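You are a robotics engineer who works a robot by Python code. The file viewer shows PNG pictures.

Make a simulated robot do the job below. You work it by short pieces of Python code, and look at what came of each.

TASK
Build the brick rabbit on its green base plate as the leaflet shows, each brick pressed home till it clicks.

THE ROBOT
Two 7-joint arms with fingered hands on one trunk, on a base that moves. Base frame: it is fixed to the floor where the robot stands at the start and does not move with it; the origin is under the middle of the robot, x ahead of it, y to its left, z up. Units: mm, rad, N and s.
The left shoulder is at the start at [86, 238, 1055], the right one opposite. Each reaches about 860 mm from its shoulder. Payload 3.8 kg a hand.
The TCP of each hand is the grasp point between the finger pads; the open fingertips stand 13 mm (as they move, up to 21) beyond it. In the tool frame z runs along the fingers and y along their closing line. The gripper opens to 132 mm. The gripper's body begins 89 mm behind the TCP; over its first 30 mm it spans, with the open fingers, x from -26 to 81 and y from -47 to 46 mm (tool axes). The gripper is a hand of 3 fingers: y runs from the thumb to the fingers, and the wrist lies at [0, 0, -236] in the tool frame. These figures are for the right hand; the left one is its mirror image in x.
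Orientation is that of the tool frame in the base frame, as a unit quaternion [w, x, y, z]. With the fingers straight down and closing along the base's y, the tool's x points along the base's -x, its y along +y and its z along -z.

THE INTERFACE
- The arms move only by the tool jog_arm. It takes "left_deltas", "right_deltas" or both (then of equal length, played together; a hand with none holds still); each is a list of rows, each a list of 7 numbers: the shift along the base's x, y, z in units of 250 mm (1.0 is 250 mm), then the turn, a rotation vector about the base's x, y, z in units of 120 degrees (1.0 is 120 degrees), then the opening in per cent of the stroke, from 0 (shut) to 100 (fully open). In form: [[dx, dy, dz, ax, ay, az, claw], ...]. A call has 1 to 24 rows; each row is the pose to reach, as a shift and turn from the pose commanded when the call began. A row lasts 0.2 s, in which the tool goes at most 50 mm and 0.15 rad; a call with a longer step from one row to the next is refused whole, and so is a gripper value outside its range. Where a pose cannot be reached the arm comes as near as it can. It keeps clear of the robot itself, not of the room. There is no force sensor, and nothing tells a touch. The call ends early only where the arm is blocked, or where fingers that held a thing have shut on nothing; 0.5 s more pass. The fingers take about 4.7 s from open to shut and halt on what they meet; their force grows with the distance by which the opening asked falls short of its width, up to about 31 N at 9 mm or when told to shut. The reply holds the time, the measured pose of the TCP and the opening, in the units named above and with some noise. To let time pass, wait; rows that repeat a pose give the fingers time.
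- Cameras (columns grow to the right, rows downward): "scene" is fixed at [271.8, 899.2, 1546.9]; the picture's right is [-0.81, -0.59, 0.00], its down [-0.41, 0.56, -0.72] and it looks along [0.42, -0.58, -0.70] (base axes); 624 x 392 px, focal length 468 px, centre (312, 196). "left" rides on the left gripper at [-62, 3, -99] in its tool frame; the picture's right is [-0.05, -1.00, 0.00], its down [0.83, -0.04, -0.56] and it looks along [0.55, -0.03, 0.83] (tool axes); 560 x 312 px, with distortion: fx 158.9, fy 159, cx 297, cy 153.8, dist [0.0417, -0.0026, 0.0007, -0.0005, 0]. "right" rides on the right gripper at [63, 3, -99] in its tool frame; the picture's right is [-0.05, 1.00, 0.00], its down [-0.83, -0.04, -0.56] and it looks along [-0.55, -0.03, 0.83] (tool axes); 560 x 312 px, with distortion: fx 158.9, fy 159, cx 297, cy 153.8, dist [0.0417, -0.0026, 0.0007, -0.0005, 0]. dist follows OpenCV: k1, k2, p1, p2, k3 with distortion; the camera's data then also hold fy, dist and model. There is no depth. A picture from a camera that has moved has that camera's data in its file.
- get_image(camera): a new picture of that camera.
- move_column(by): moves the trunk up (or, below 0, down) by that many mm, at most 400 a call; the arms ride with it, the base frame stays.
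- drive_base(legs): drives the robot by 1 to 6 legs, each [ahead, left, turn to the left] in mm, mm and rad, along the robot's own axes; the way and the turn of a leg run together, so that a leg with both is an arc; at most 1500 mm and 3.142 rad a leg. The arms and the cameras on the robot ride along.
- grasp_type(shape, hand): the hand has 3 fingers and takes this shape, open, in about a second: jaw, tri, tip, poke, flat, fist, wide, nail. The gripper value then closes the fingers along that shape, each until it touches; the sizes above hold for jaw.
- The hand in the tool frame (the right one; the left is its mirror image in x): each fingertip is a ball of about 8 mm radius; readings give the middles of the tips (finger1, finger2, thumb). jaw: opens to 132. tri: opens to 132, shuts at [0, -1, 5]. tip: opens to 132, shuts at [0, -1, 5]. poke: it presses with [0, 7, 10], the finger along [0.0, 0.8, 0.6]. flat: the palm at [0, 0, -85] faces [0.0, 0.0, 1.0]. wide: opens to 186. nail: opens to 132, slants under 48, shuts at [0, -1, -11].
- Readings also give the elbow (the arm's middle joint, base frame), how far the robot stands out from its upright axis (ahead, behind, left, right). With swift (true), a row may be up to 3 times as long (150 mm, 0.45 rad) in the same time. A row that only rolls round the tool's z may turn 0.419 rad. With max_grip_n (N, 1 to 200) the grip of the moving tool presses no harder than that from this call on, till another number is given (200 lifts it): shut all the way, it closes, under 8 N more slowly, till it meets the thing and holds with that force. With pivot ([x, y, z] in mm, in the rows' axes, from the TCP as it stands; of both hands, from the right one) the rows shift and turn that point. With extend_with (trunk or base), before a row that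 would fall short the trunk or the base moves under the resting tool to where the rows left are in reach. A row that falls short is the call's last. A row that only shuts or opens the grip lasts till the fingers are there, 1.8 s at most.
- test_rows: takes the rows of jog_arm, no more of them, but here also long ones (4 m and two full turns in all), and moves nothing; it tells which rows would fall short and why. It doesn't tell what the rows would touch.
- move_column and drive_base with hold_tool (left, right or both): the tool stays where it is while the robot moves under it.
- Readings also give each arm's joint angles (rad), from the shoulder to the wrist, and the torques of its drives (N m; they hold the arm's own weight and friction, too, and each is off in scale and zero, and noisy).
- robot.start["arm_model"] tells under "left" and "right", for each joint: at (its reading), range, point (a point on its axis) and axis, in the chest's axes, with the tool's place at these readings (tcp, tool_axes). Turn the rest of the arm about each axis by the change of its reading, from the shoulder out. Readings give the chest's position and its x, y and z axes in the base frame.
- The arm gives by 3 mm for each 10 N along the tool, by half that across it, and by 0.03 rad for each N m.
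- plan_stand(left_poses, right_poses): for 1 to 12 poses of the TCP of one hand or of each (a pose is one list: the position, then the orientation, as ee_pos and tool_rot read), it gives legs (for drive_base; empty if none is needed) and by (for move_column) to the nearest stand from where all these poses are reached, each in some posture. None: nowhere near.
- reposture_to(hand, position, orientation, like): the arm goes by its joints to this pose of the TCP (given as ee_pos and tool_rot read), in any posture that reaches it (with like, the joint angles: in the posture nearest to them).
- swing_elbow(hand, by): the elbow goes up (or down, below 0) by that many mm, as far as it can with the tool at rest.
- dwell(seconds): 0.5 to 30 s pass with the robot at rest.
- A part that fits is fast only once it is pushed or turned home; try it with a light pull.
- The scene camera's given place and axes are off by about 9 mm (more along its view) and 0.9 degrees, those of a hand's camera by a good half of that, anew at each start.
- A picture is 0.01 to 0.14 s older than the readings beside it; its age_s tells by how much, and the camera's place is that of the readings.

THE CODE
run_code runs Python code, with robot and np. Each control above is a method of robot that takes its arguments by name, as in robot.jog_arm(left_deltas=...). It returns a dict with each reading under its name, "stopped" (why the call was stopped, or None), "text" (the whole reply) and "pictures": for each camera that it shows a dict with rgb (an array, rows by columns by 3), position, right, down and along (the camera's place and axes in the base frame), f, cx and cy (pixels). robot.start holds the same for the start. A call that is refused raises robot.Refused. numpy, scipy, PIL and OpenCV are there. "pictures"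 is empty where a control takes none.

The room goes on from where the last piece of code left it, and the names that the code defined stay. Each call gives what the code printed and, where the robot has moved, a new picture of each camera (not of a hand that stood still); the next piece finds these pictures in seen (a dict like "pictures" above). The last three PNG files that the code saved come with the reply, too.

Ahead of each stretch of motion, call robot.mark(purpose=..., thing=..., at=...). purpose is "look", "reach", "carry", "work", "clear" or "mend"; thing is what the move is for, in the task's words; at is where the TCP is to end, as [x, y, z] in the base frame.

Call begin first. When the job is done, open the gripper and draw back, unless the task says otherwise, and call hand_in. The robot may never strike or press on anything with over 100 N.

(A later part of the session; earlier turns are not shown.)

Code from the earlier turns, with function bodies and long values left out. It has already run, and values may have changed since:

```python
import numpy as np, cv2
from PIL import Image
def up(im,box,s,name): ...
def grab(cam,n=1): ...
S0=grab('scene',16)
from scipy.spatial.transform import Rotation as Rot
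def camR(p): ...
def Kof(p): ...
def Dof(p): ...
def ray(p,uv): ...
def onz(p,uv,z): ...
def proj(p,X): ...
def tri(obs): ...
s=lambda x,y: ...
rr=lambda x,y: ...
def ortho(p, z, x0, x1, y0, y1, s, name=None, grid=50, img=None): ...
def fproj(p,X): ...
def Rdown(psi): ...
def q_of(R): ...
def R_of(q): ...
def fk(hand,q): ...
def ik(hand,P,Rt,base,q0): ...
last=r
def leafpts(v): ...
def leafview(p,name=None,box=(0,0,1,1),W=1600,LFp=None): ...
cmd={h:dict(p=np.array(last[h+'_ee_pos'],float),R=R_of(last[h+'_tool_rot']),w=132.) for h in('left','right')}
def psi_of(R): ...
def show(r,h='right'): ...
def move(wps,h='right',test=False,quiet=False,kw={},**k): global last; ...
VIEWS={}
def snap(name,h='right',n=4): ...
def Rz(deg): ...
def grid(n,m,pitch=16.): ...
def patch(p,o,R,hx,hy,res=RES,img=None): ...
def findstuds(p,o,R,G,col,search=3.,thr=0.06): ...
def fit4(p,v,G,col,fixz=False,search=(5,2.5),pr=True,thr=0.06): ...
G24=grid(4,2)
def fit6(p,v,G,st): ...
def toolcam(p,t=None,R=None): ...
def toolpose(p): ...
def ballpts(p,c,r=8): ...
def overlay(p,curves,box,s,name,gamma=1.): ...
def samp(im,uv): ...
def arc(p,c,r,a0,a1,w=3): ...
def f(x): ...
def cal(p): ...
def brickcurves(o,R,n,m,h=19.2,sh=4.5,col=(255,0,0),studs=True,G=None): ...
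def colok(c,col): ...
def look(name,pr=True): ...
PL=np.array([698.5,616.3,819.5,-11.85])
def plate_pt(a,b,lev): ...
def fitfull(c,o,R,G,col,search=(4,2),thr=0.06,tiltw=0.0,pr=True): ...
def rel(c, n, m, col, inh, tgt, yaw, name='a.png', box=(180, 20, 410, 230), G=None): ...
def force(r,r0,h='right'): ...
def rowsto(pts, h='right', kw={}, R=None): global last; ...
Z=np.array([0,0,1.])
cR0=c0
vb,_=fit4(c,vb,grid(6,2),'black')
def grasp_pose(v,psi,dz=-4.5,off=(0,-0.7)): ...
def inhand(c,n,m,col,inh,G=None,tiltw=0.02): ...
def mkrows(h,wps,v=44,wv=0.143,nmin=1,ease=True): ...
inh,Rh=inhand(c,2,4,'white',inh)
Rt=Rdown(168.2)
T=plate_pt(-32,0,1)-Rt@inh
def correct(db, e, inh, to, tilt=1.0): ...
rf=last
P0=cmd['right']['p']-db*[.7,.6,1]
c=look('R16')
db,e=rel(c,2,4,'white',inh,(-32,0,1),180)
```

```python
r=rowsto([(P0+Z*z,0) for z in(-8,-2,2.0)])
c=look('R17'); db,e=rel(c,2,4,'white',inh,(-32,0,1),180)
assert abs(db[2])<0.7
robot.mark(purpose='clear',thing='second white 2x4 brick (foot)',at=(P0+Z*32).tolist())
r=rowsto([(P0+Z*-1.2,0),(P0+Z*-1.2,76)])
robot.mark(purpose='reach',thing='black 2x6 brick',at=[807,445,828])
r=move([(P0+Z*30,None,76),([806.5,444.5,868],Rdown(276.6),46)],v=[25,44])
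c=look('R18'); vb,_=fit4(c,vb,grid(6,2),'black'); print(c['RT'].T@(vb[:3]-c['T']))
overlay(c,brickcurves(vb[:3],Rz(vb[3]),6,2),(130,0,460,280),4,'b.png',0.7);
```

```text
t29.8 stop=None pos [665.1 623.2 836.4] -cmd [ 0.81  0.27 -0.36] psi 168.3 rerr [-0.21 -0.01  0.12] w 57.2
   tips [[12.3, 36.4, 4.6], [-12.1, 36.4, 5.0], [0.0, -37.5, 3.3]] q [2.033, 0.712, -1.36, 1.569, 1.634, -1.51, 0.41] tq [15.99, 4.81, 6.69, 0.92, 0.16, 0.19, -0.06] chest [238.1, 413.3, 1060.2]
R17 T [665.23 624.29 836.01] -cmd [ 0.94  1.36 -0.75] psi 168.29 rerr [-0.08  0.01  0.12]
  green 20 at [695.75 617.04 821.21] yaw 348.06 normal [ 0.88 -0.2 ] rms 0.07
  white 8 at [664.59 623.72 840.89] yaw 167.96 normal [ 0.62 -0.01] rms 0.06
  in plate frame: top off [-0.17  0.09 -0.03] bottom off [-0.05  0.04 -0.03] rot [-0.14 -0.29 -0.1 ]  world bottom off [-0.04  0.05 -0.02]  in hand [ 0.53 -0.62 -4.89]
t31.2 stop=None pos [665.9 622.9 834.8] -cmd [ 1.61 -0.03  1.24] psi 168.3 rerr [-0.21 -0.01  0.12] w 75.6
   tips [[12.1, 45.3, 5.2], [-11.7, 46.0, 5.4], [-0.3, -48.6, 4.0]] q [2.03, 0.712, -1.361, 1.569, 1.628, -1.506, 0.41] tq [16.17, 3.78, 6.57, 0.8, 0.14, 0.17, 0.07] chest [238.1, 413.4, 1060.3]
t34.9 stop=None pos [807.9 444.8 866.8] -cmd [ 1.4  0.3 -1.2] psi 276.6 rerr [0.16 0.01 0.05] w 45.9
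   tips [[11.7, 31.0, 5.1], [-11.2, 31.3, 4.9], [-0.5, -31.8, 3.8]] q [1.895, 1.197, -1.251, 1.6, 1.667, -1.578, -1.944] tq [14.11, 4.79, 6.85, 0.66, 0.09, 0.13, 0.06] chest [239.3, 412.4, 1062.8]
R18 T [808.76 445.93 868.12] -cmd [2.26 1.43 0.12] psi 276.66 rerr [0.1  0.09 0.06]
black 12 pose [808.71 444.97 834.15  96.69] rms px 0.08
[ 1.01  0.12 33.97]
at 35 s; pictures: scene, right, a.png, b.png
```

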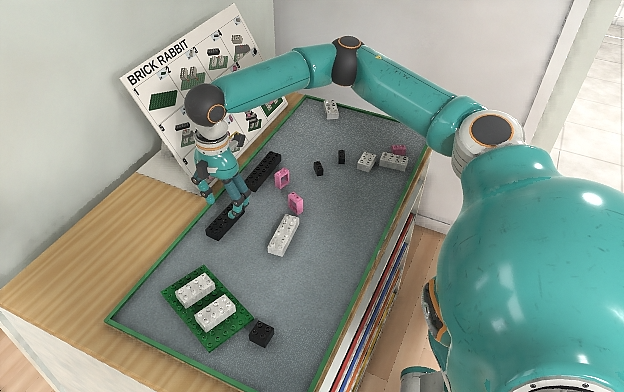

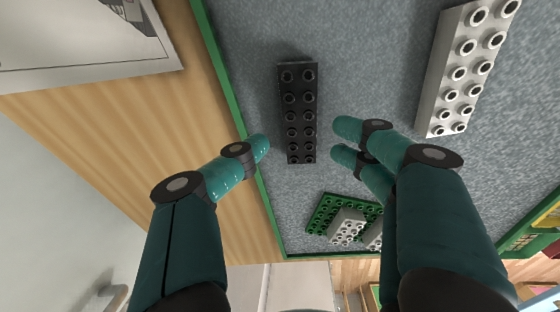

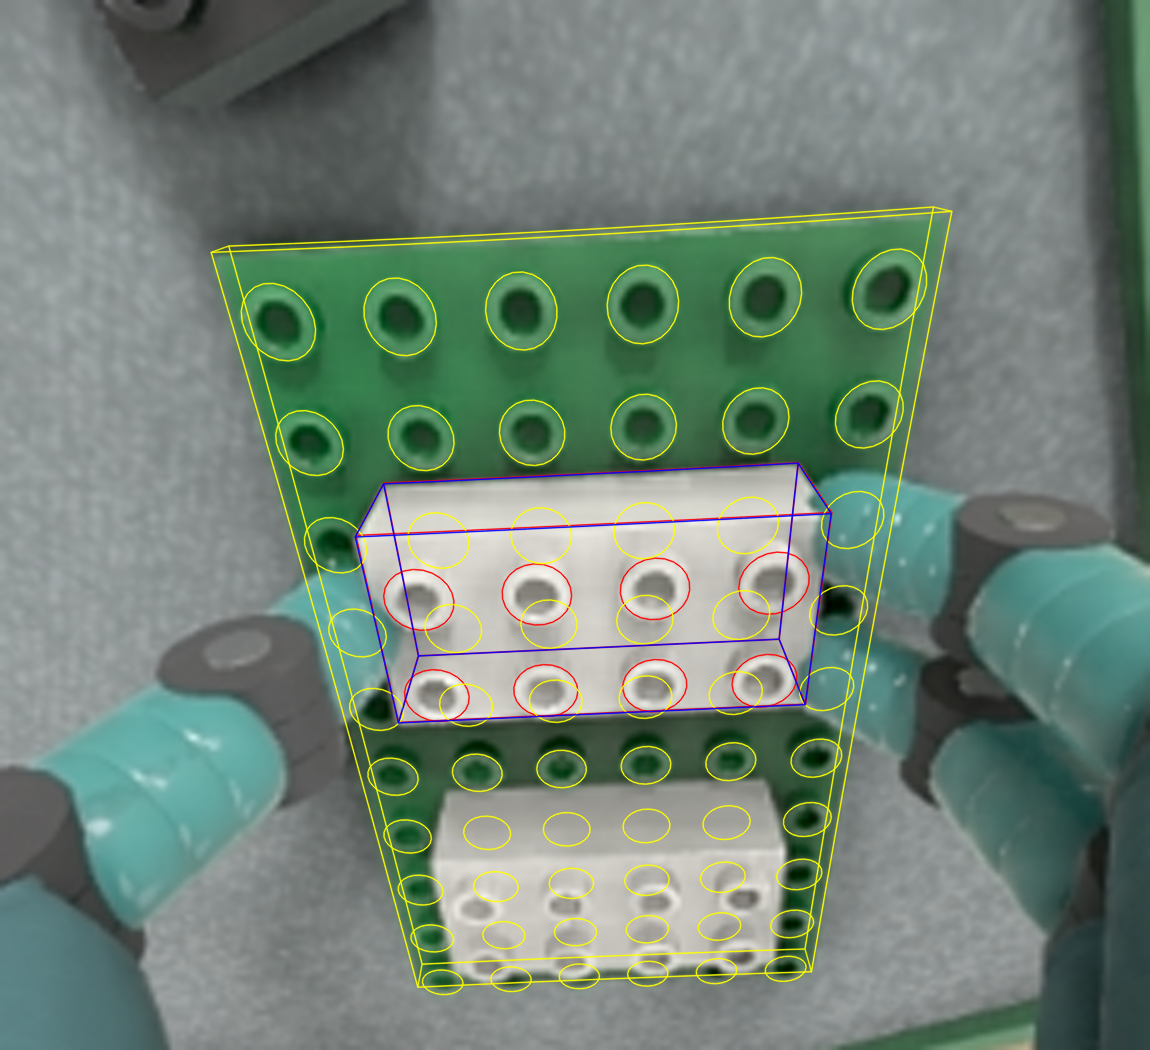

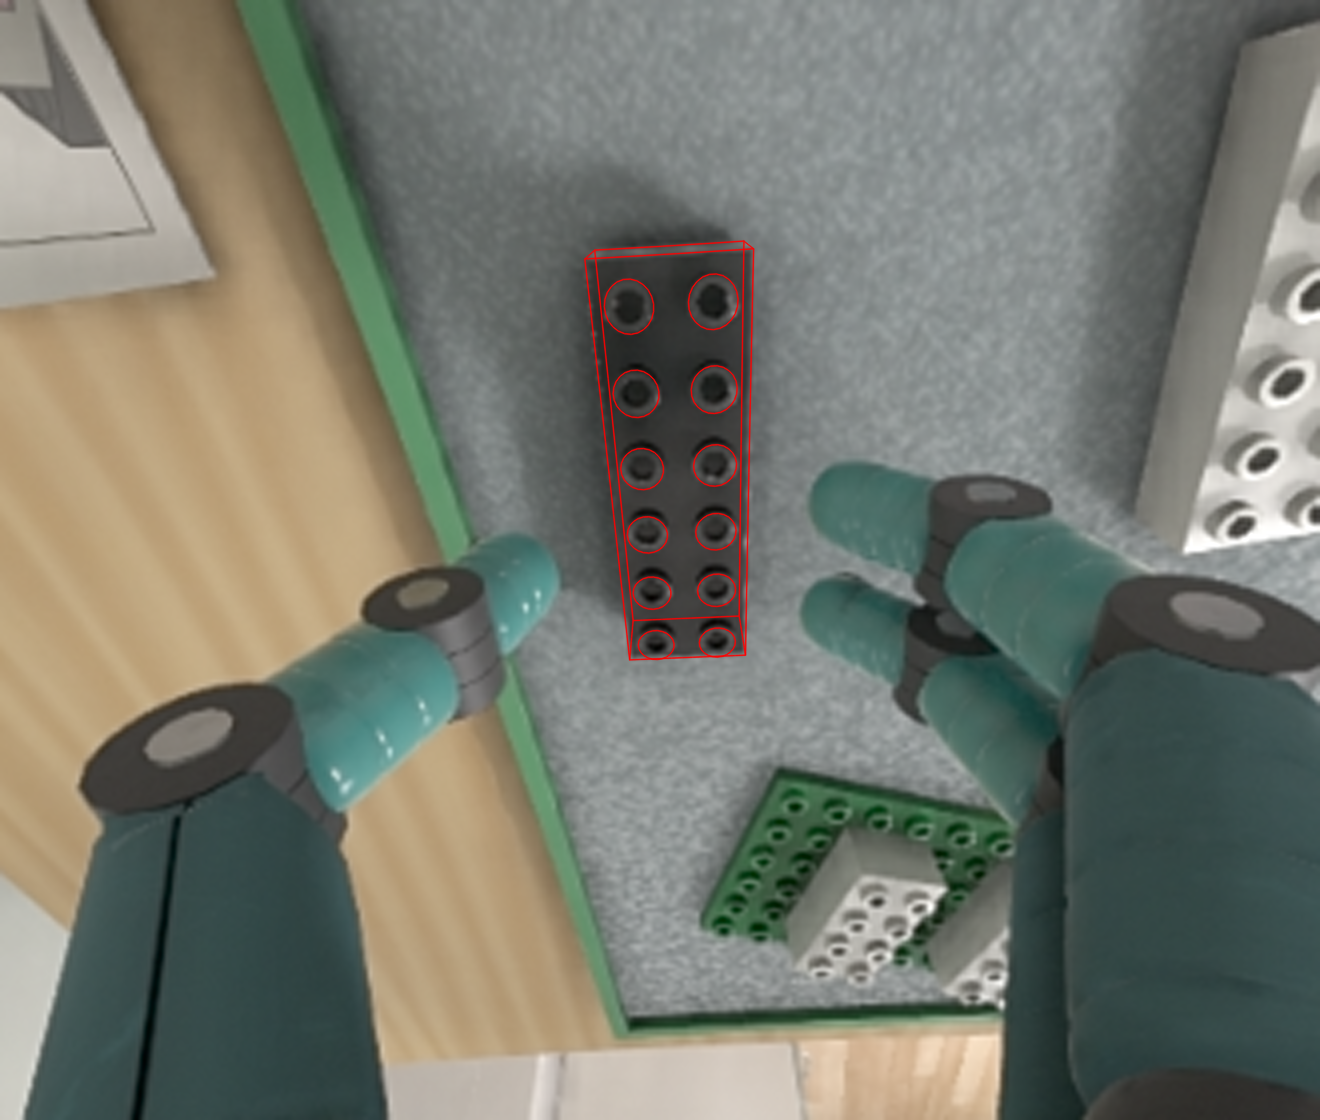

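```python
# bricks: col0,row0(from front),ncols,nrows,level,height
MODEL=[(2,1,2,4,0,1,(200,198,185)),(6,1,2,4,0,1,(200,198,185)),(2,3,6,2,1,1,(45,45,45)),(3,3,4,2,2,1,(200,198,185)),(1,3,8,2,3,1,(45,45,45)),(2,3,6,2,4,1,(200,198,185)),(3,3,1,2,5,1,(45,45,45)),(4,2,2,2,5,1,(220,120,160)),(6,3,1,2,5,1,(45,45,45)),(3,3,4,2,6,1,(200,198,185)),(3,3,1,2,7,2,(220,120,160)),(6,3,1,2,7,2,(220,120,160))]
def drawmodel(img,left,sc,nb,fill):
    ex,ey,ez=np.array([43.75,15.])*sc,np.array([30,-21.5])*sc,np.array([0,-55.])*sc; o=img.copy()
    if fill: o[:]=(205,198,190)
    P=lambda a,b,z:left+a*ex+b*ey+z*ez
    for a,b,n,m,l,h,col in [(0,0,10,6,-1/3,1/3,(40,90,45))]+MODEL[:nb]:
        for F,k in(([P(a,b,l),P(a+n,b,l),P(a+n,b,l+h),P(a,b,l+h)],.7),([P(a+n,b,l),P(a+n,b+m,l),P(a+n,b+m,l+h),P(a+n,b,l+h)],.8),([P(a,b,l+h),P(a+n,b,l+h),P(a+n,b+m,l+h),P(a,b+m,l+h)],1)):
            F=np.round(F).astype(np.int32)
            if fill: cv2.fillPoly(o,[F],tuple(int(k*x) for x in col))
            else:
                mk=np.zeros(o.shape[:2],np.uint8); cv2.fillPoly(mk,[F],1); o[mk>0]=img[mk>0]; cv2.polylines(o,[F],True,(255,255,0),1)
    return o
a=cv2.resize(leafview(cal(VIEWS['R13']),None,(-.02,0.2,1.02,1.02),1800)[640:1010,1080:1440],None,fx=2,fy=2)
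l=np.array([1120-1080,909-640.])*2
Image.fromarray(np.hstack([a,drawmodel(a,l,.462*2,12,False)])).save('a.png')
b=cv2.resize(leafview(VIEWS['R1'],None,(-.05,-.05,1.05,1.05))[570:820,590:850],None,fx=3,fy=3); l=np.array([613-590,744-570.])*3
Image.fromarray(np.hstack([b,drawmodel(b,l,(827-613)/617.5*3,5,False)])).save('b.png')
S2=grab('scene',6); b=leafview(S0,None,(0.5,0.08,1.0,0.42),900); d=leafview(cR0,None,(0.5,0.08,1.08,0.42),900)
Image.fromarray(np.vstack([b,d])).save('c.png')
```

```text
at 35 s; pictures: a.png, b.png, c.png
```

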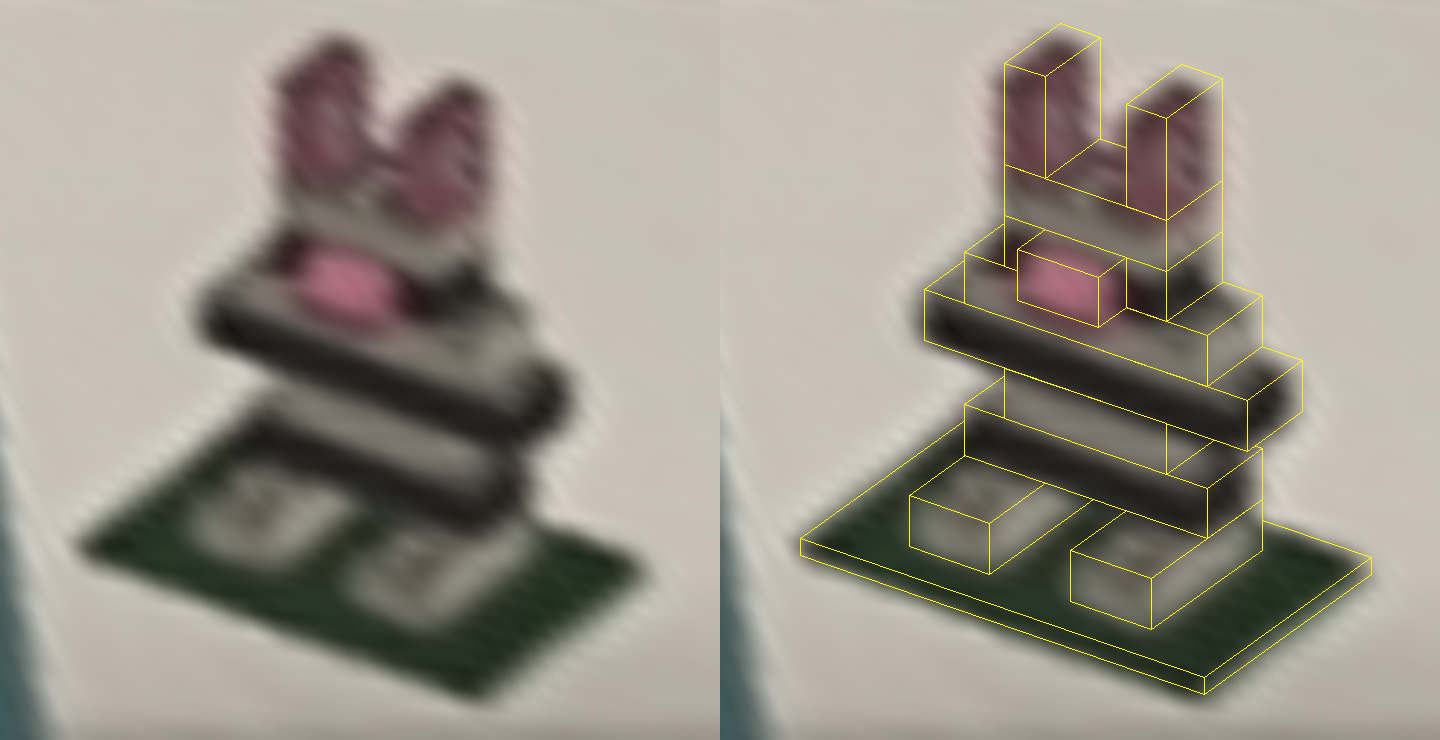

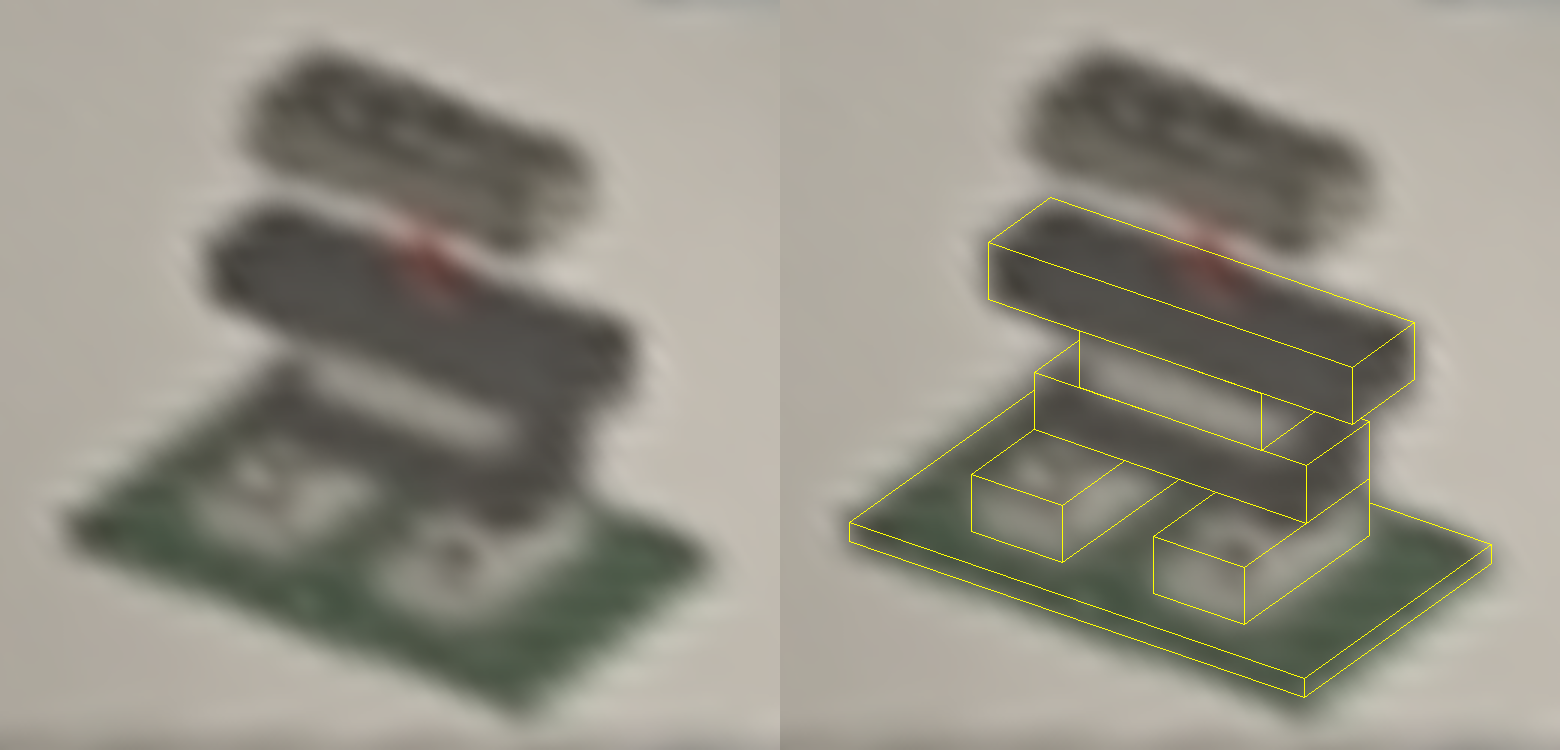

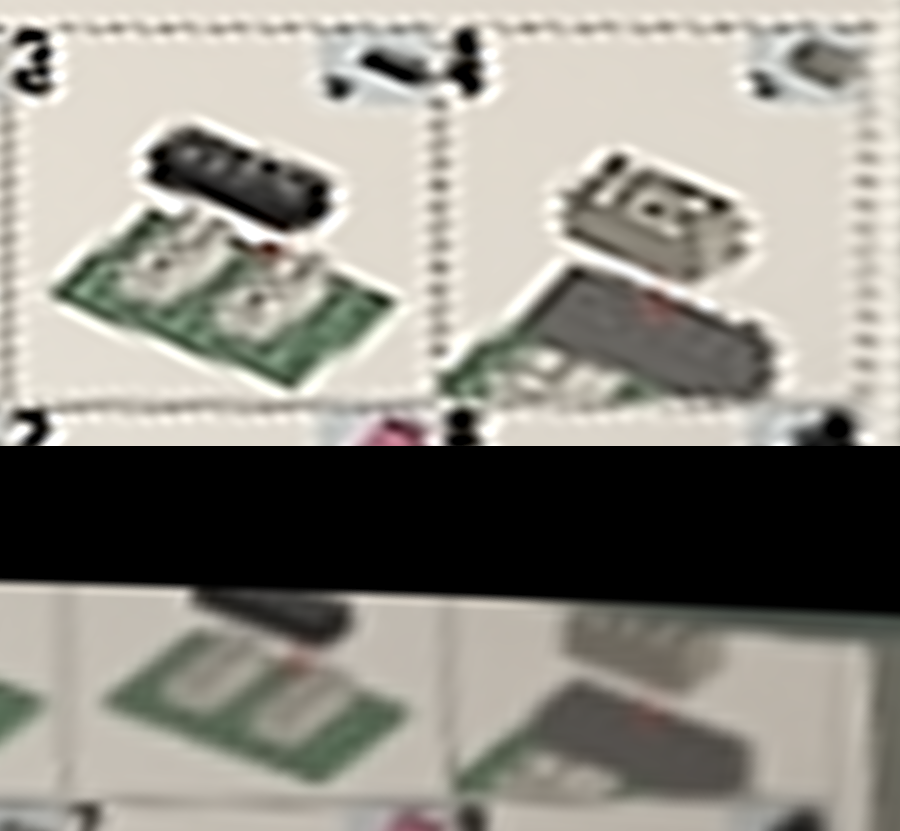

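```python
def descend(c,v,psi,want=(0,-0.7,-4.0),w=None):
    R=Rdown(psi); Tg=v[:3]-R@np.array(want); p=Tg-(c['T']-c['cmd']['p']); dpsi=(psi_of(c['RT'])-psi_of(c['cmd']['R'])+180)%360-180
    return move([(p+Z*18,Rdown(psi-0.5*dpsi),w),(p,None,w)],v=[25,18])
r=descend(c,vb,vb[3]+180)
c=look('R19'); inh,Rh=inhand(c,6,2,'black',np.array([0,-0.7,-4.]))
assert np.linalg.norm(inh-[0,-.7,-4])<2.5
r=move([(None,None,0)])
c=look('R20'); inh,Rh=inhand(c,6,2,'black',np.array([0,-0.8,-5.]))
assert 24<r['right_gripper_width']<33
def placepose(tgt,yaw,inh,Rh,tilt=0.7):
    rv=Rot.from_matrix(Rh@np.diag([1,-1,-1.])).as_rotvec()*[tilt,tilt,1]
    Rt=Rdown(PL[3]+yaw)@Rot.from_rotvec(-rv).as_matrix(); return plate_pt(*tgt)-Rt@inh,Rt
PL[:]=[696.3,616.8,820.3,-11.93]
T,Rt=placepose((0,16,2),180,inh,Rh); print(T)
robot.mark(purpose='carry',thing='black 2x6 brick',at=T.tolist())
BIAS=np.array([1.6,1.0,0])
r=move([(cmd['right']['p']+Z*35,None,0),(T+[4,-14,30],Rt,0),(T-BIAS+Z*8,Rt,0)],v=[22,44,14])
c=look('R21'); db,e=rel(c,6,2,'black',inh,(0,16,2),180)
```

```text
t36.0 stop=None pos [806.9 444.1 829.7] -cmd [ 1.15  0.64 -0.33] psi 276.6 rerr [ 0.16  0.01 -0.02] w 45.9
   tips [[11.7, 31.0, 5.1], [-11.2, 31.3, 4.9], [-0.5, -31.8, 3.8]] q [1.831, 1.185, -1.264, 1.618, 1.621, -1.517, -1.93] tq [13.71, 5.93, 6.52, 1.0, 0.13, 0.13, 0.07] chest [239.2, 412.4, 1062.8]
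R19 T [806.67 445.06 830.59] -cmd [0.92 1.59 0.56] psi 276.62 rerr [ 0.18 -0.   -0.05]
  black 12 at [808.93 444.48 832.86] yaw 276.55 normal [ 0.31 -0.11] rms 0.10
  in hand [ 0.82 -2.18 -2.27] [-0.32  0.03  0.07]
t37.7 stop=None pos [805.1 444.3 831.2] -cmd [-0.65  0.84  1.17] psi 276.6 rerr [ 0.25 -0.07 -0.09] w 28.7
   tips [[11.6, 21.7, 5.1], [-12.6, 21.7, 5.2], [-0.6, -19.5, 2.4]] q [1.831, 1.187, -1.264, 1.62, 1.621, -1.517, -1.93] tq [14.13, 5.29, 6.5, 0.81, 0.18, 0.18, 0.04] chest [239.2, 412.3, 1062.7]
R20 T [804.88 444.58 831.55] -cmd [-0.87  1.12  1.52] psi 276.64 rerr [ 0.13  0.03 -0.02]
  black 12 at [803.52 444.09 834.68] yaw 276.47 normal [-1.77 -0.18] rms 0.09
  in hand [ 0.32  1.41 -3.13] [1.8  0.15 0.16]
[699.65 631.07 855.54]
t41.7 stop=None pos [698.6 629.5 864.2] -cmd [ 0.55 -0.57  0.66] psi 168.2 rerr [ 0.25 -0.02 -0.05] w 28.6
   tips [[11.6, 21.7, 5.1], [-12.6, 21.7, 5.2], [-0.6, -19.5, 2.4]] q [2.08, 0.716, -1.356, 1.443, 1.67, -1.532, 0.298] tq [16.57, 4.35, 6.38, 0.51, 0.12, 0.24, 0.08] chest [240.6, 413.7, 1059.7]
R21 T [698.86 632.78 863.48] -cmd [ 0.81  2.71 -0.05] psi 168.02 rerr [ 0.41  0.08 -0.21]
  green 16 at [695.52 618.19 820.11] yaw 348.07 normal [-0.01 -0.21] rms 0.07
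  black 12 at [698.64 634.11 866.62] yaw 167.78 normal [0.06 0.14] rms 0.09
  in plate frame: top off [-0.27  0.39  8.05] bottom off [-0.27  0.24  8.05] rot [-0.36 -0.01 -0.29]  world bottom off [-0.21  0.26  8.05]  in hand [ 0.5   1.34 -3.09]
at 42 s; pictures: scene, right, a.png
```

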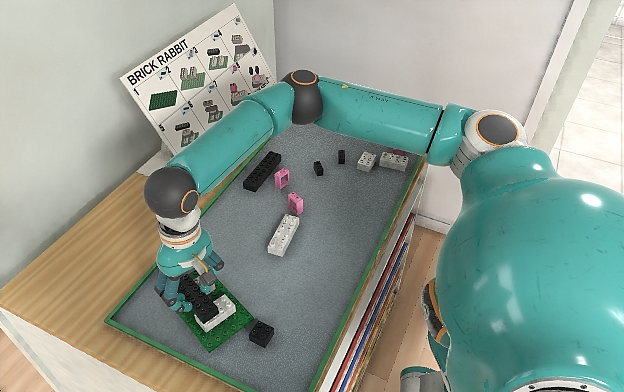

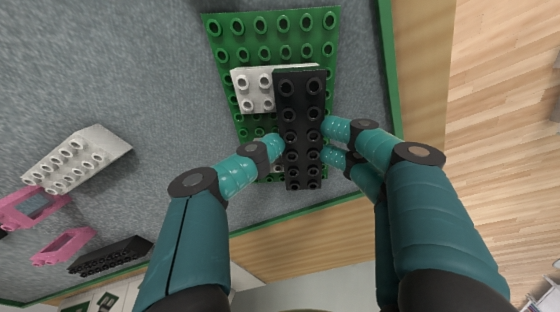

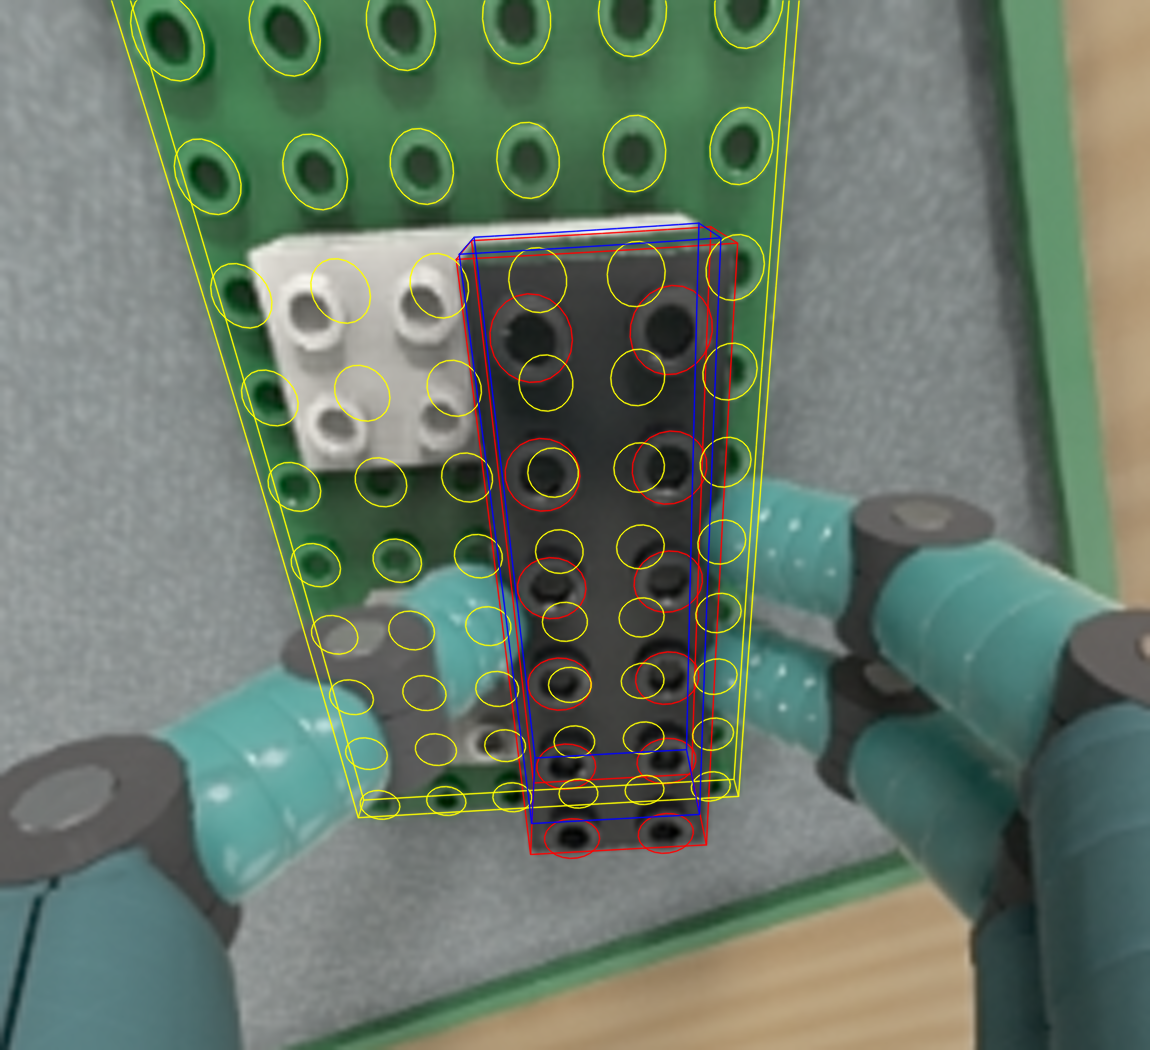

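```python
def press(db,e,depth=14,thing='',w=0):
    global rf
    rf=last; P0=cmd['right']['p']-db*[.8,.8,1]; R=Rz(-0.8*e[2])@cmd['right']['R']
    robot.mark(purpose='work',thing=thing,at=P0.tolist())
    zs=[z for z in(5,1.5,-3,-7.5,-11.5,-15,-18,-21) if -depth+1<z<db[2]-0.5]+[-depth]
    rowsto([(P0+Z*z,w) for z in zs],R=R); print('F',force(last,rf)); return P0
P0=press(db,e,15,'black 2x6 brick')
c=look('R22'); db,e=rel(c,6,2,'black',inh,(0,16,2),180)
```

```text
t43.2 stop=None pos [698.5 630.  853.8] -cmd [ 0.28  0.13 13.31] psi 168.3 rerr [ 0.55 -0.51 -0.18] w 29.3
   tips [[12.4, 21.7, 4.0], [-12.4, 21.3, 4.0], [-0.6, -19.5, 2.4]] q [2.061, 0.714, -1.358, 1.45, 1.646, -1.517, 0.297] tq [4.85, 0.74, -1.28, 1.54, 0.3, 0.62, 0.07] chest [238.2, 412.7, 1059.5]
F [ -0.52   2.23 -24.95]
R22 T [699.67 631.96 854.63] -cmd [ 1.45  2.1  14.15] psi 168.30 rerr [ 0.75 -0.4  -0.16]
  green 15 at [696.2  617.49 820.79] yaw 348.13 normal [-0.11 -0.43] rms 0.07
  black 12 at [699.44 633.17 859.22] yaw 168.16 normal [-0.49 -0.31] rms 0.10
  in plate frame: top off [-0.04  0.3  -0.09] bottom off [ 0.12  0.29 -0.09] rot [-0.04 -0.4   0.03]  world bottom off [ 0.18  0.26 -0.09]  in hand [ 0.44  1.3  -4.55]
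at 43 s; pictures: scene, right, a.png
```

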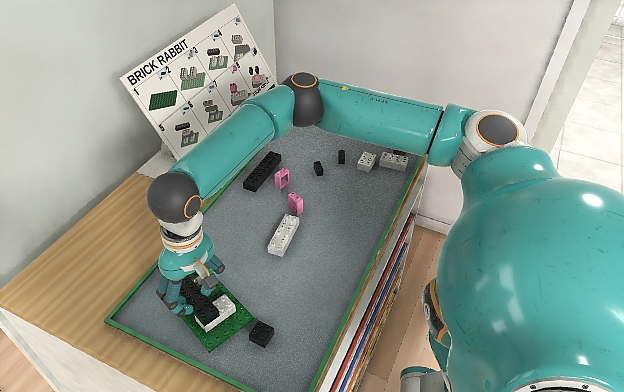

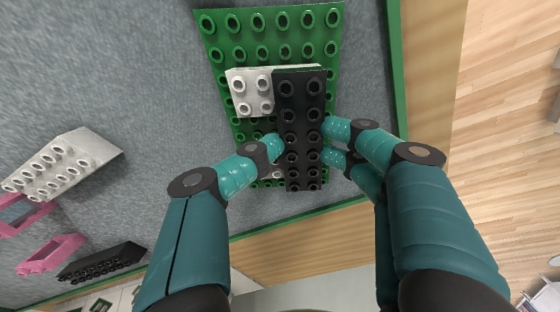

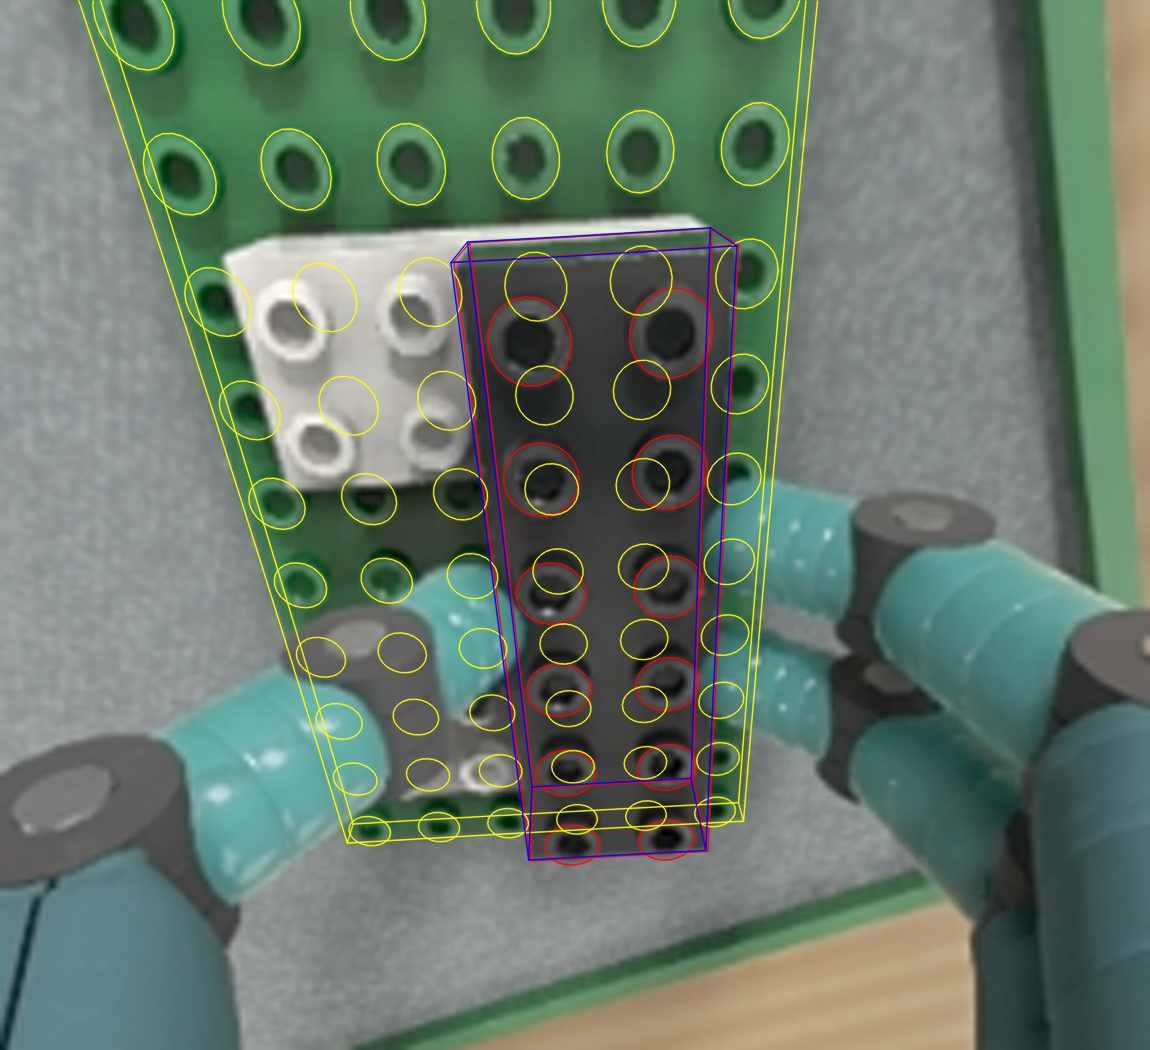

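```python
def pull(P0,z=2.0,w=0): return rowsto([(P0+Z*a,w) for a in(-8,-2,z)])
r=pull(P0)
c=look('R23'); db,e=rel(c,6,2,'black',inh,(0,16,2),180)
assert abs(db[2])<0.7
robot.mark(purpose='clear',thing='black 2x6 brick',at=(P0+Z*30).tolist())
r=rowsto([(P0+Z*-1.2,0),(P0+Z*-1.2,46)])
wp=[(P0+Z*32,None,46),([790,280,905],Rdown(152),46),([860,-35,870],Rdown(138),46)]
t=move(wp,v=[25,47,47],test=True)
assert 'every row' in t['text']
robot.mark(purpose='reach',thing='white 2x4 brick (body)',at=[861,-35,828])
r=move(wp,v=[25,47,47])
c=look('R24'); ortho(c,832,780,960,-120,60,5,'b.png',20); leafview(c,'c.png',(0.45,0.55,1.08,1.05),1200);
```

```text
t44.2 stop=None pos [698.2 629.2 858.3] -cmd [-0.02 -0.67  0.81] psi 168.3 rerr [ 0.11 -0.23 -0.17] w 28.9
   tips [[12.0, 21.4, 4.5], [-12.1, 21.7, 5.2], [-0.6, -19.5, 2.4]] q [2.066, 0.714, -1.351, 1.45, 1.655, -1.532, 0.298] tq [17.48, 3.93, 6.53, -0.05, 0.23, 0.05, 0.02] chest [238.8, 413.1, 1060.4]
R23 T [698.43 631.41 857.1 ] -cmd [ 0.2   1.54 -0.38] psi 168.30 rerr [ 0.25 -0.09 -0.16]
  green 18 at [694.86 616.85 822.08] yaw 348.04 normal [0.19 0.17] rms 0.11
  black 12 at [698.2  632.93 860.42] yaw 168.09 normal [-0.27  0.28] rms 0.08
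  in plate frame: top off [-0.17  0.28 -0.01] bottom off [ 0.03  0.28 -0.01] rot [-0.01 -0.48  0.05]  world bottom off [ 0.09  0.27 -0.01]  in hand [ 0.52  1.53 -3.28]
t45.8 stop=None pos [698.  629.5 855.5] -cmd [-0.22 -0.37  1.21] psi 168.4 rerr [-0.   -0.22 -0.06] w 45.5
   tips [[11.2, 31.6, 4.3], [-12.1, 31.3, 5.0], [0.3, -32.5, 3.8]] q [2.063, 0.712, -1.353, 1.45, 1.651, -1.529, 0.298] tq [16.37, 4.01, 6.54, 0.92, 0.21, 0.11, 0.07] chest [238.8, 413.1, 1060.5]
17 every row is in reach
right fingertips at the last pose, as now bent (base frame): [[872.0, -4.0, 866.0], [890.0, -20.0, 866.0], [839.0, -59.0, 867.0]]
t49.6 stop=None pos [859.6 -34.8 870.9] -cmd [-0.4  0.2  0.9] psi 137.9 rerr [ 0.36 -0.02 -0.09] w 45.2
   tips [[11.2, 31.6, 4.3], [-12.1, 31.3, 5.0], [0.3, -32.5, 3.8]] q [1.569, 1.991, -1.417, 1.23, 1.995, -1.386, -0.759] tq [3.92, 9.02, 5.27, -0.98, 0.1, 0.25, 0.14] chest [238.9, 413.2, 1060.1]
R24 T [859.64 -34.59 871.67] -cmd [-0.36  0.41  1.67] psi 137.91 rerr [ 0.43 -0.13 -0.09]
at 50 s; pictures: scene, right, a.png, b.png, c.png
```

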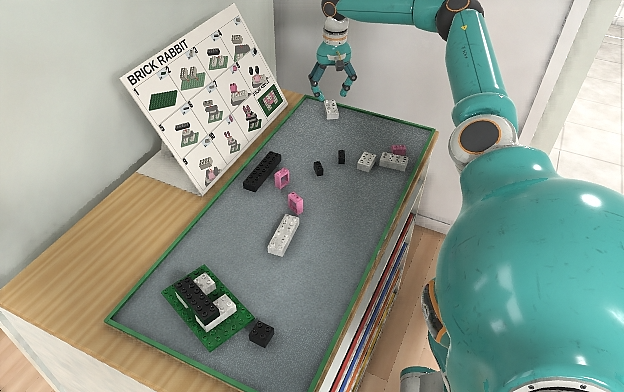

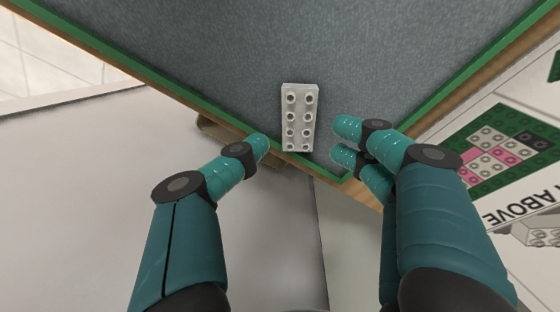

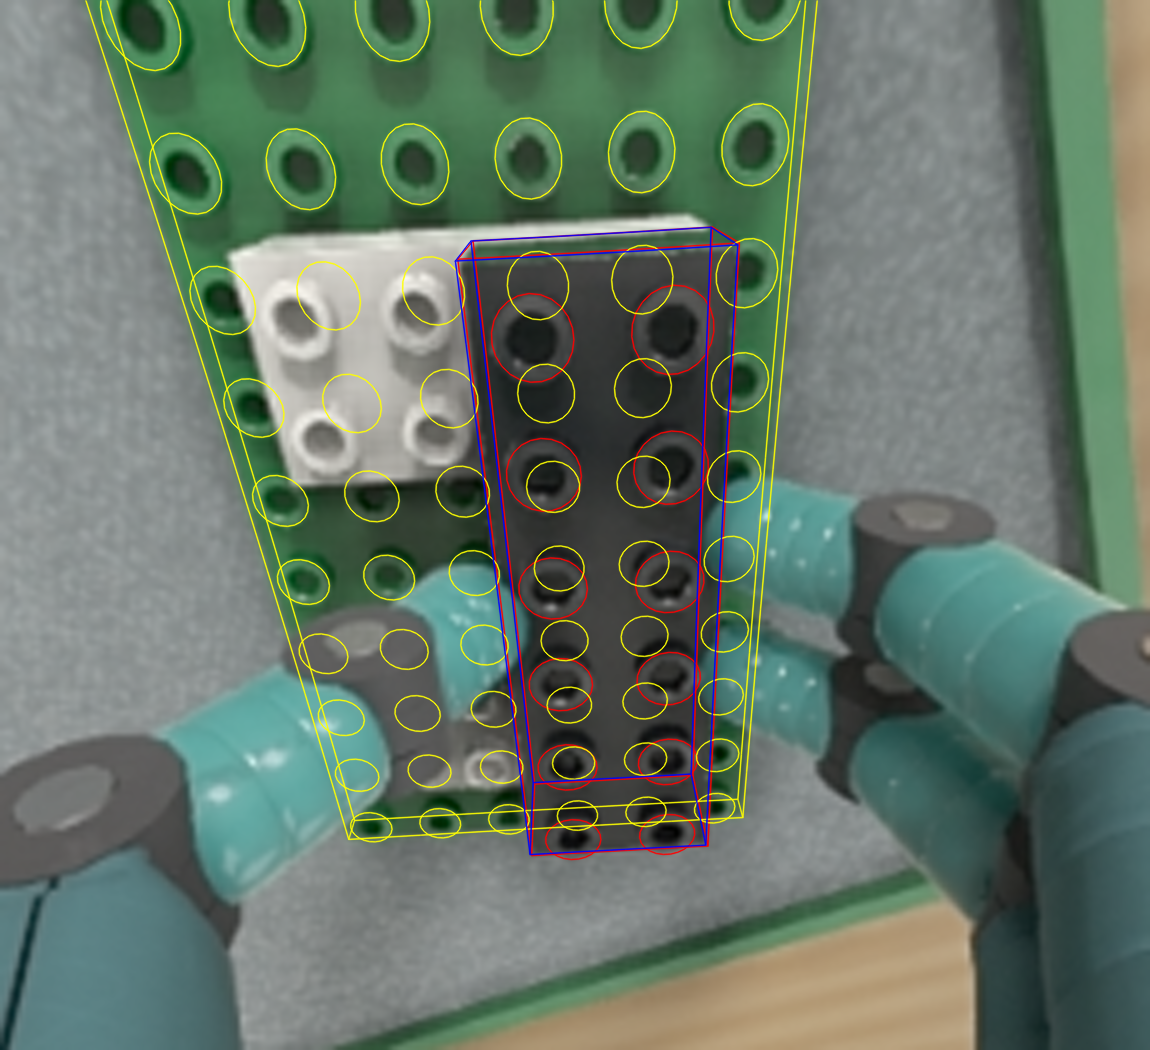

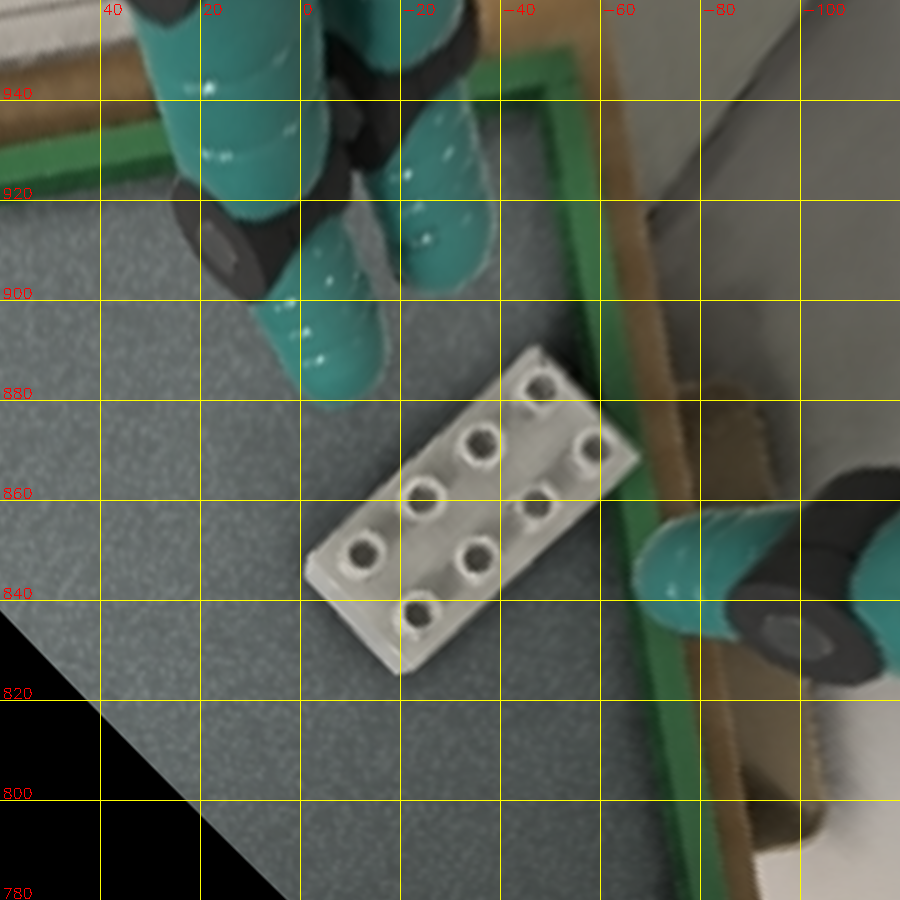

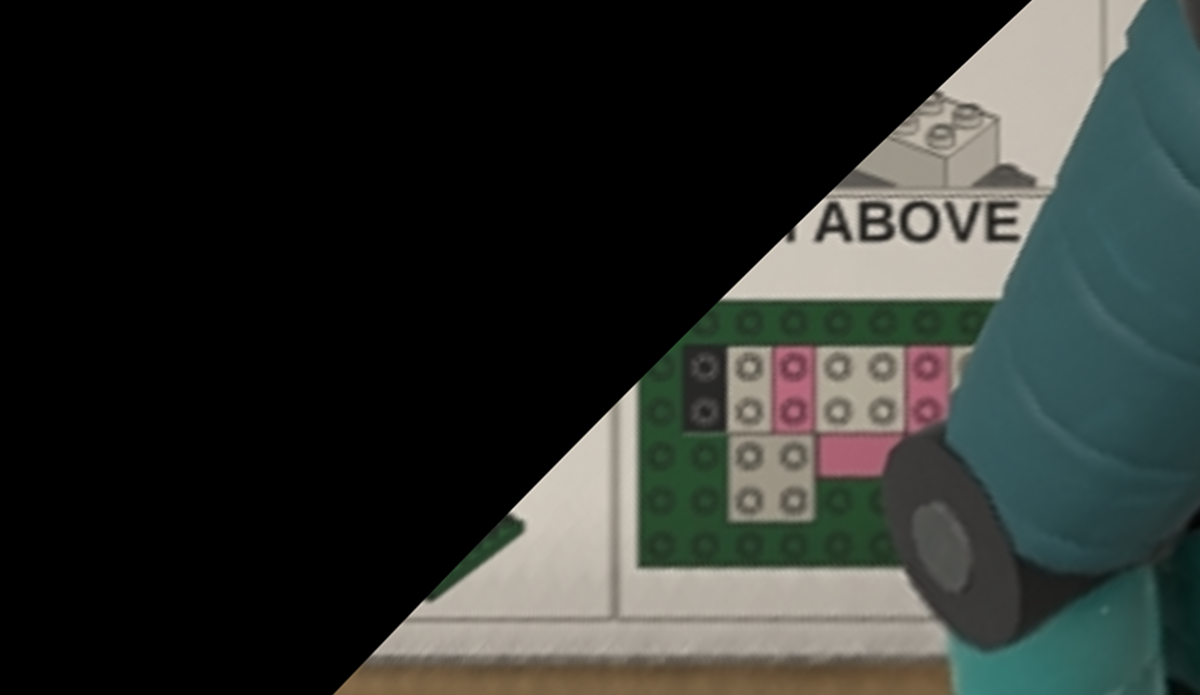

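```python
vD,st=fit4(c,[859.7,-35.5,832.5,-46],G24,'white'); assert len(st)>=6
r=descend(c,vD,vD[3]+180,(0,-0.6,-4.6))
c=look('R25'); inh,Rh=inhand(c,4,2,'white',np.array([0,-0.7,-4.]))
assert np.linalg.norm(inh-[0,-.7,-4.5])<2.7
r=move([(None,None,0)])
c=look('R26'); inh,Rh=inhand(c,4,2,'white',np.array([0,-0.3,-5.]))
assert 24<r['right_gripper_width']<33
PL[:]=[695.3,616.8,820.3,-11.93]
T,Rt=placepose((0,16,3),180,inh,Rh); print(T)
robot.mark(purpose='carry',thing='white 2x4 brick (body)',at=T.tolist())
r=move([(cmd['right']['p']+Z*35,None,0),([790,270,912],Rdown(150),0),(T+[4,-14,32],Rt,0),(T-BIAS+Z*8,Rt,0)],v=[22,47,47,14])
c=look('R27'); db,e=rel(c,4,2,'white',inh,(0,16,3),180)
```

```text
white 8 pose [859.14 -35.35 833.6  -47.25] rms px 0.06
t50.5 stop=None pos [859.9 -34.7 827.5] -cmd [-0.05  0.66  0.17] psi 133.0 rerr [-0.14 -0.32  0.17] w 45.2
   tips [[11.2, 31.6, 4.3], [-12.1, 31.3, 5.0], [0.3, -32.5, 3.8]] q [1.501, 1.962, -1.475, 1.253, 2.03, -1.255, -0.672] tq [4.28, 10.22, 4.95, -1.42, 0.18, 0.15, 0.02] chest [238.9, 413.2, 1060.1]
R25 T [860.17 -34.23 829.  ] -cmd [0.22 1.13 1.67] psi 132.96 rerr [-0.02 -0.26  0.16]
  white 8 at [859.28 -34.17 833.95] yaw 132.78 normal [0.7 0.1] rms 0.05
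  in hand [ 0.63 -0.59 -4.95] [0.76 0.6  0.17]
t52.2 stop=None pos [860.  -34.8 827.8] -cmd [0.05 0.56 0.47] psi 133.0 rerr [-0.14 -0.32  0.17] w 28.1
   tips [[12.0, 22.1, 4.9], [-11.7, 23.3, 4.9], [-0.2, -19.4, 3.2]] q [1.503, 1.963, -1.475, 1.253, 2.03, -1.257, -0.672] tq [4.18, 9.66, 4.9, -1.67, 0.17, 0.11, 0.05] chest [238.9, 413.1, 1060.1]
R26 T [860.25 -34.33 829.33] -cmd [0.3  1.03 2.  ] psi 132.97 rerr [-0.03 -0.3   0.17]
  white 8 at [861.01 -32.52 835.12] yaw 133.08 normal [2.25 0.95] rms 0.06
  in hand [ 0.78  1.81 -5.79] [ 2.49  1.06 -0.13]
[699.1  630.68 872.07]
t56.7 stop=None pos [696.9 629.3 879.9] -cmd [-0.6  -0.38 -0.17] psi 168.0 rerr [ 0.16 -0.13  0.11] w 28.3
   tips [[11.8, 21.3, 5.2], [-12.1, 21.5, 5.1], [-0.4, -20.2, 2.5]] q [2.044, 0.707, -1.241, 1.457, 1.607, -1.625, 0.316] tq [16.35, 4.88, 6.54, 0.82, 0.09, 0.2, 0.1] chest [238.9, 413.2, 1060.2]
R27 T [698.5 631.1 879.8] -cmd [ 1.    1.42 -0.27] psi 168.12 rerr [ 0.19 -0.07  0.19]
  green 16 at [696.32 615.89 819.84] yaw 348.12 normal [ 0.12 -0.12] rms 0.08
  white 8 at [697.96 632.87 885.61] yaw 168.30 normal [0.05 0.67] rms 0.04
  in plate frame: top off [-2.05  1.05  8.14] bottom off [-1.95  0.74  8.14] rot [-0.76 -0.23  0.18]  world bottom off [-1.74  1.11  8.15]  in hand [ 0.81  1.82 -5.76]
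at 57 s; pictures: scene, right, a.png
```

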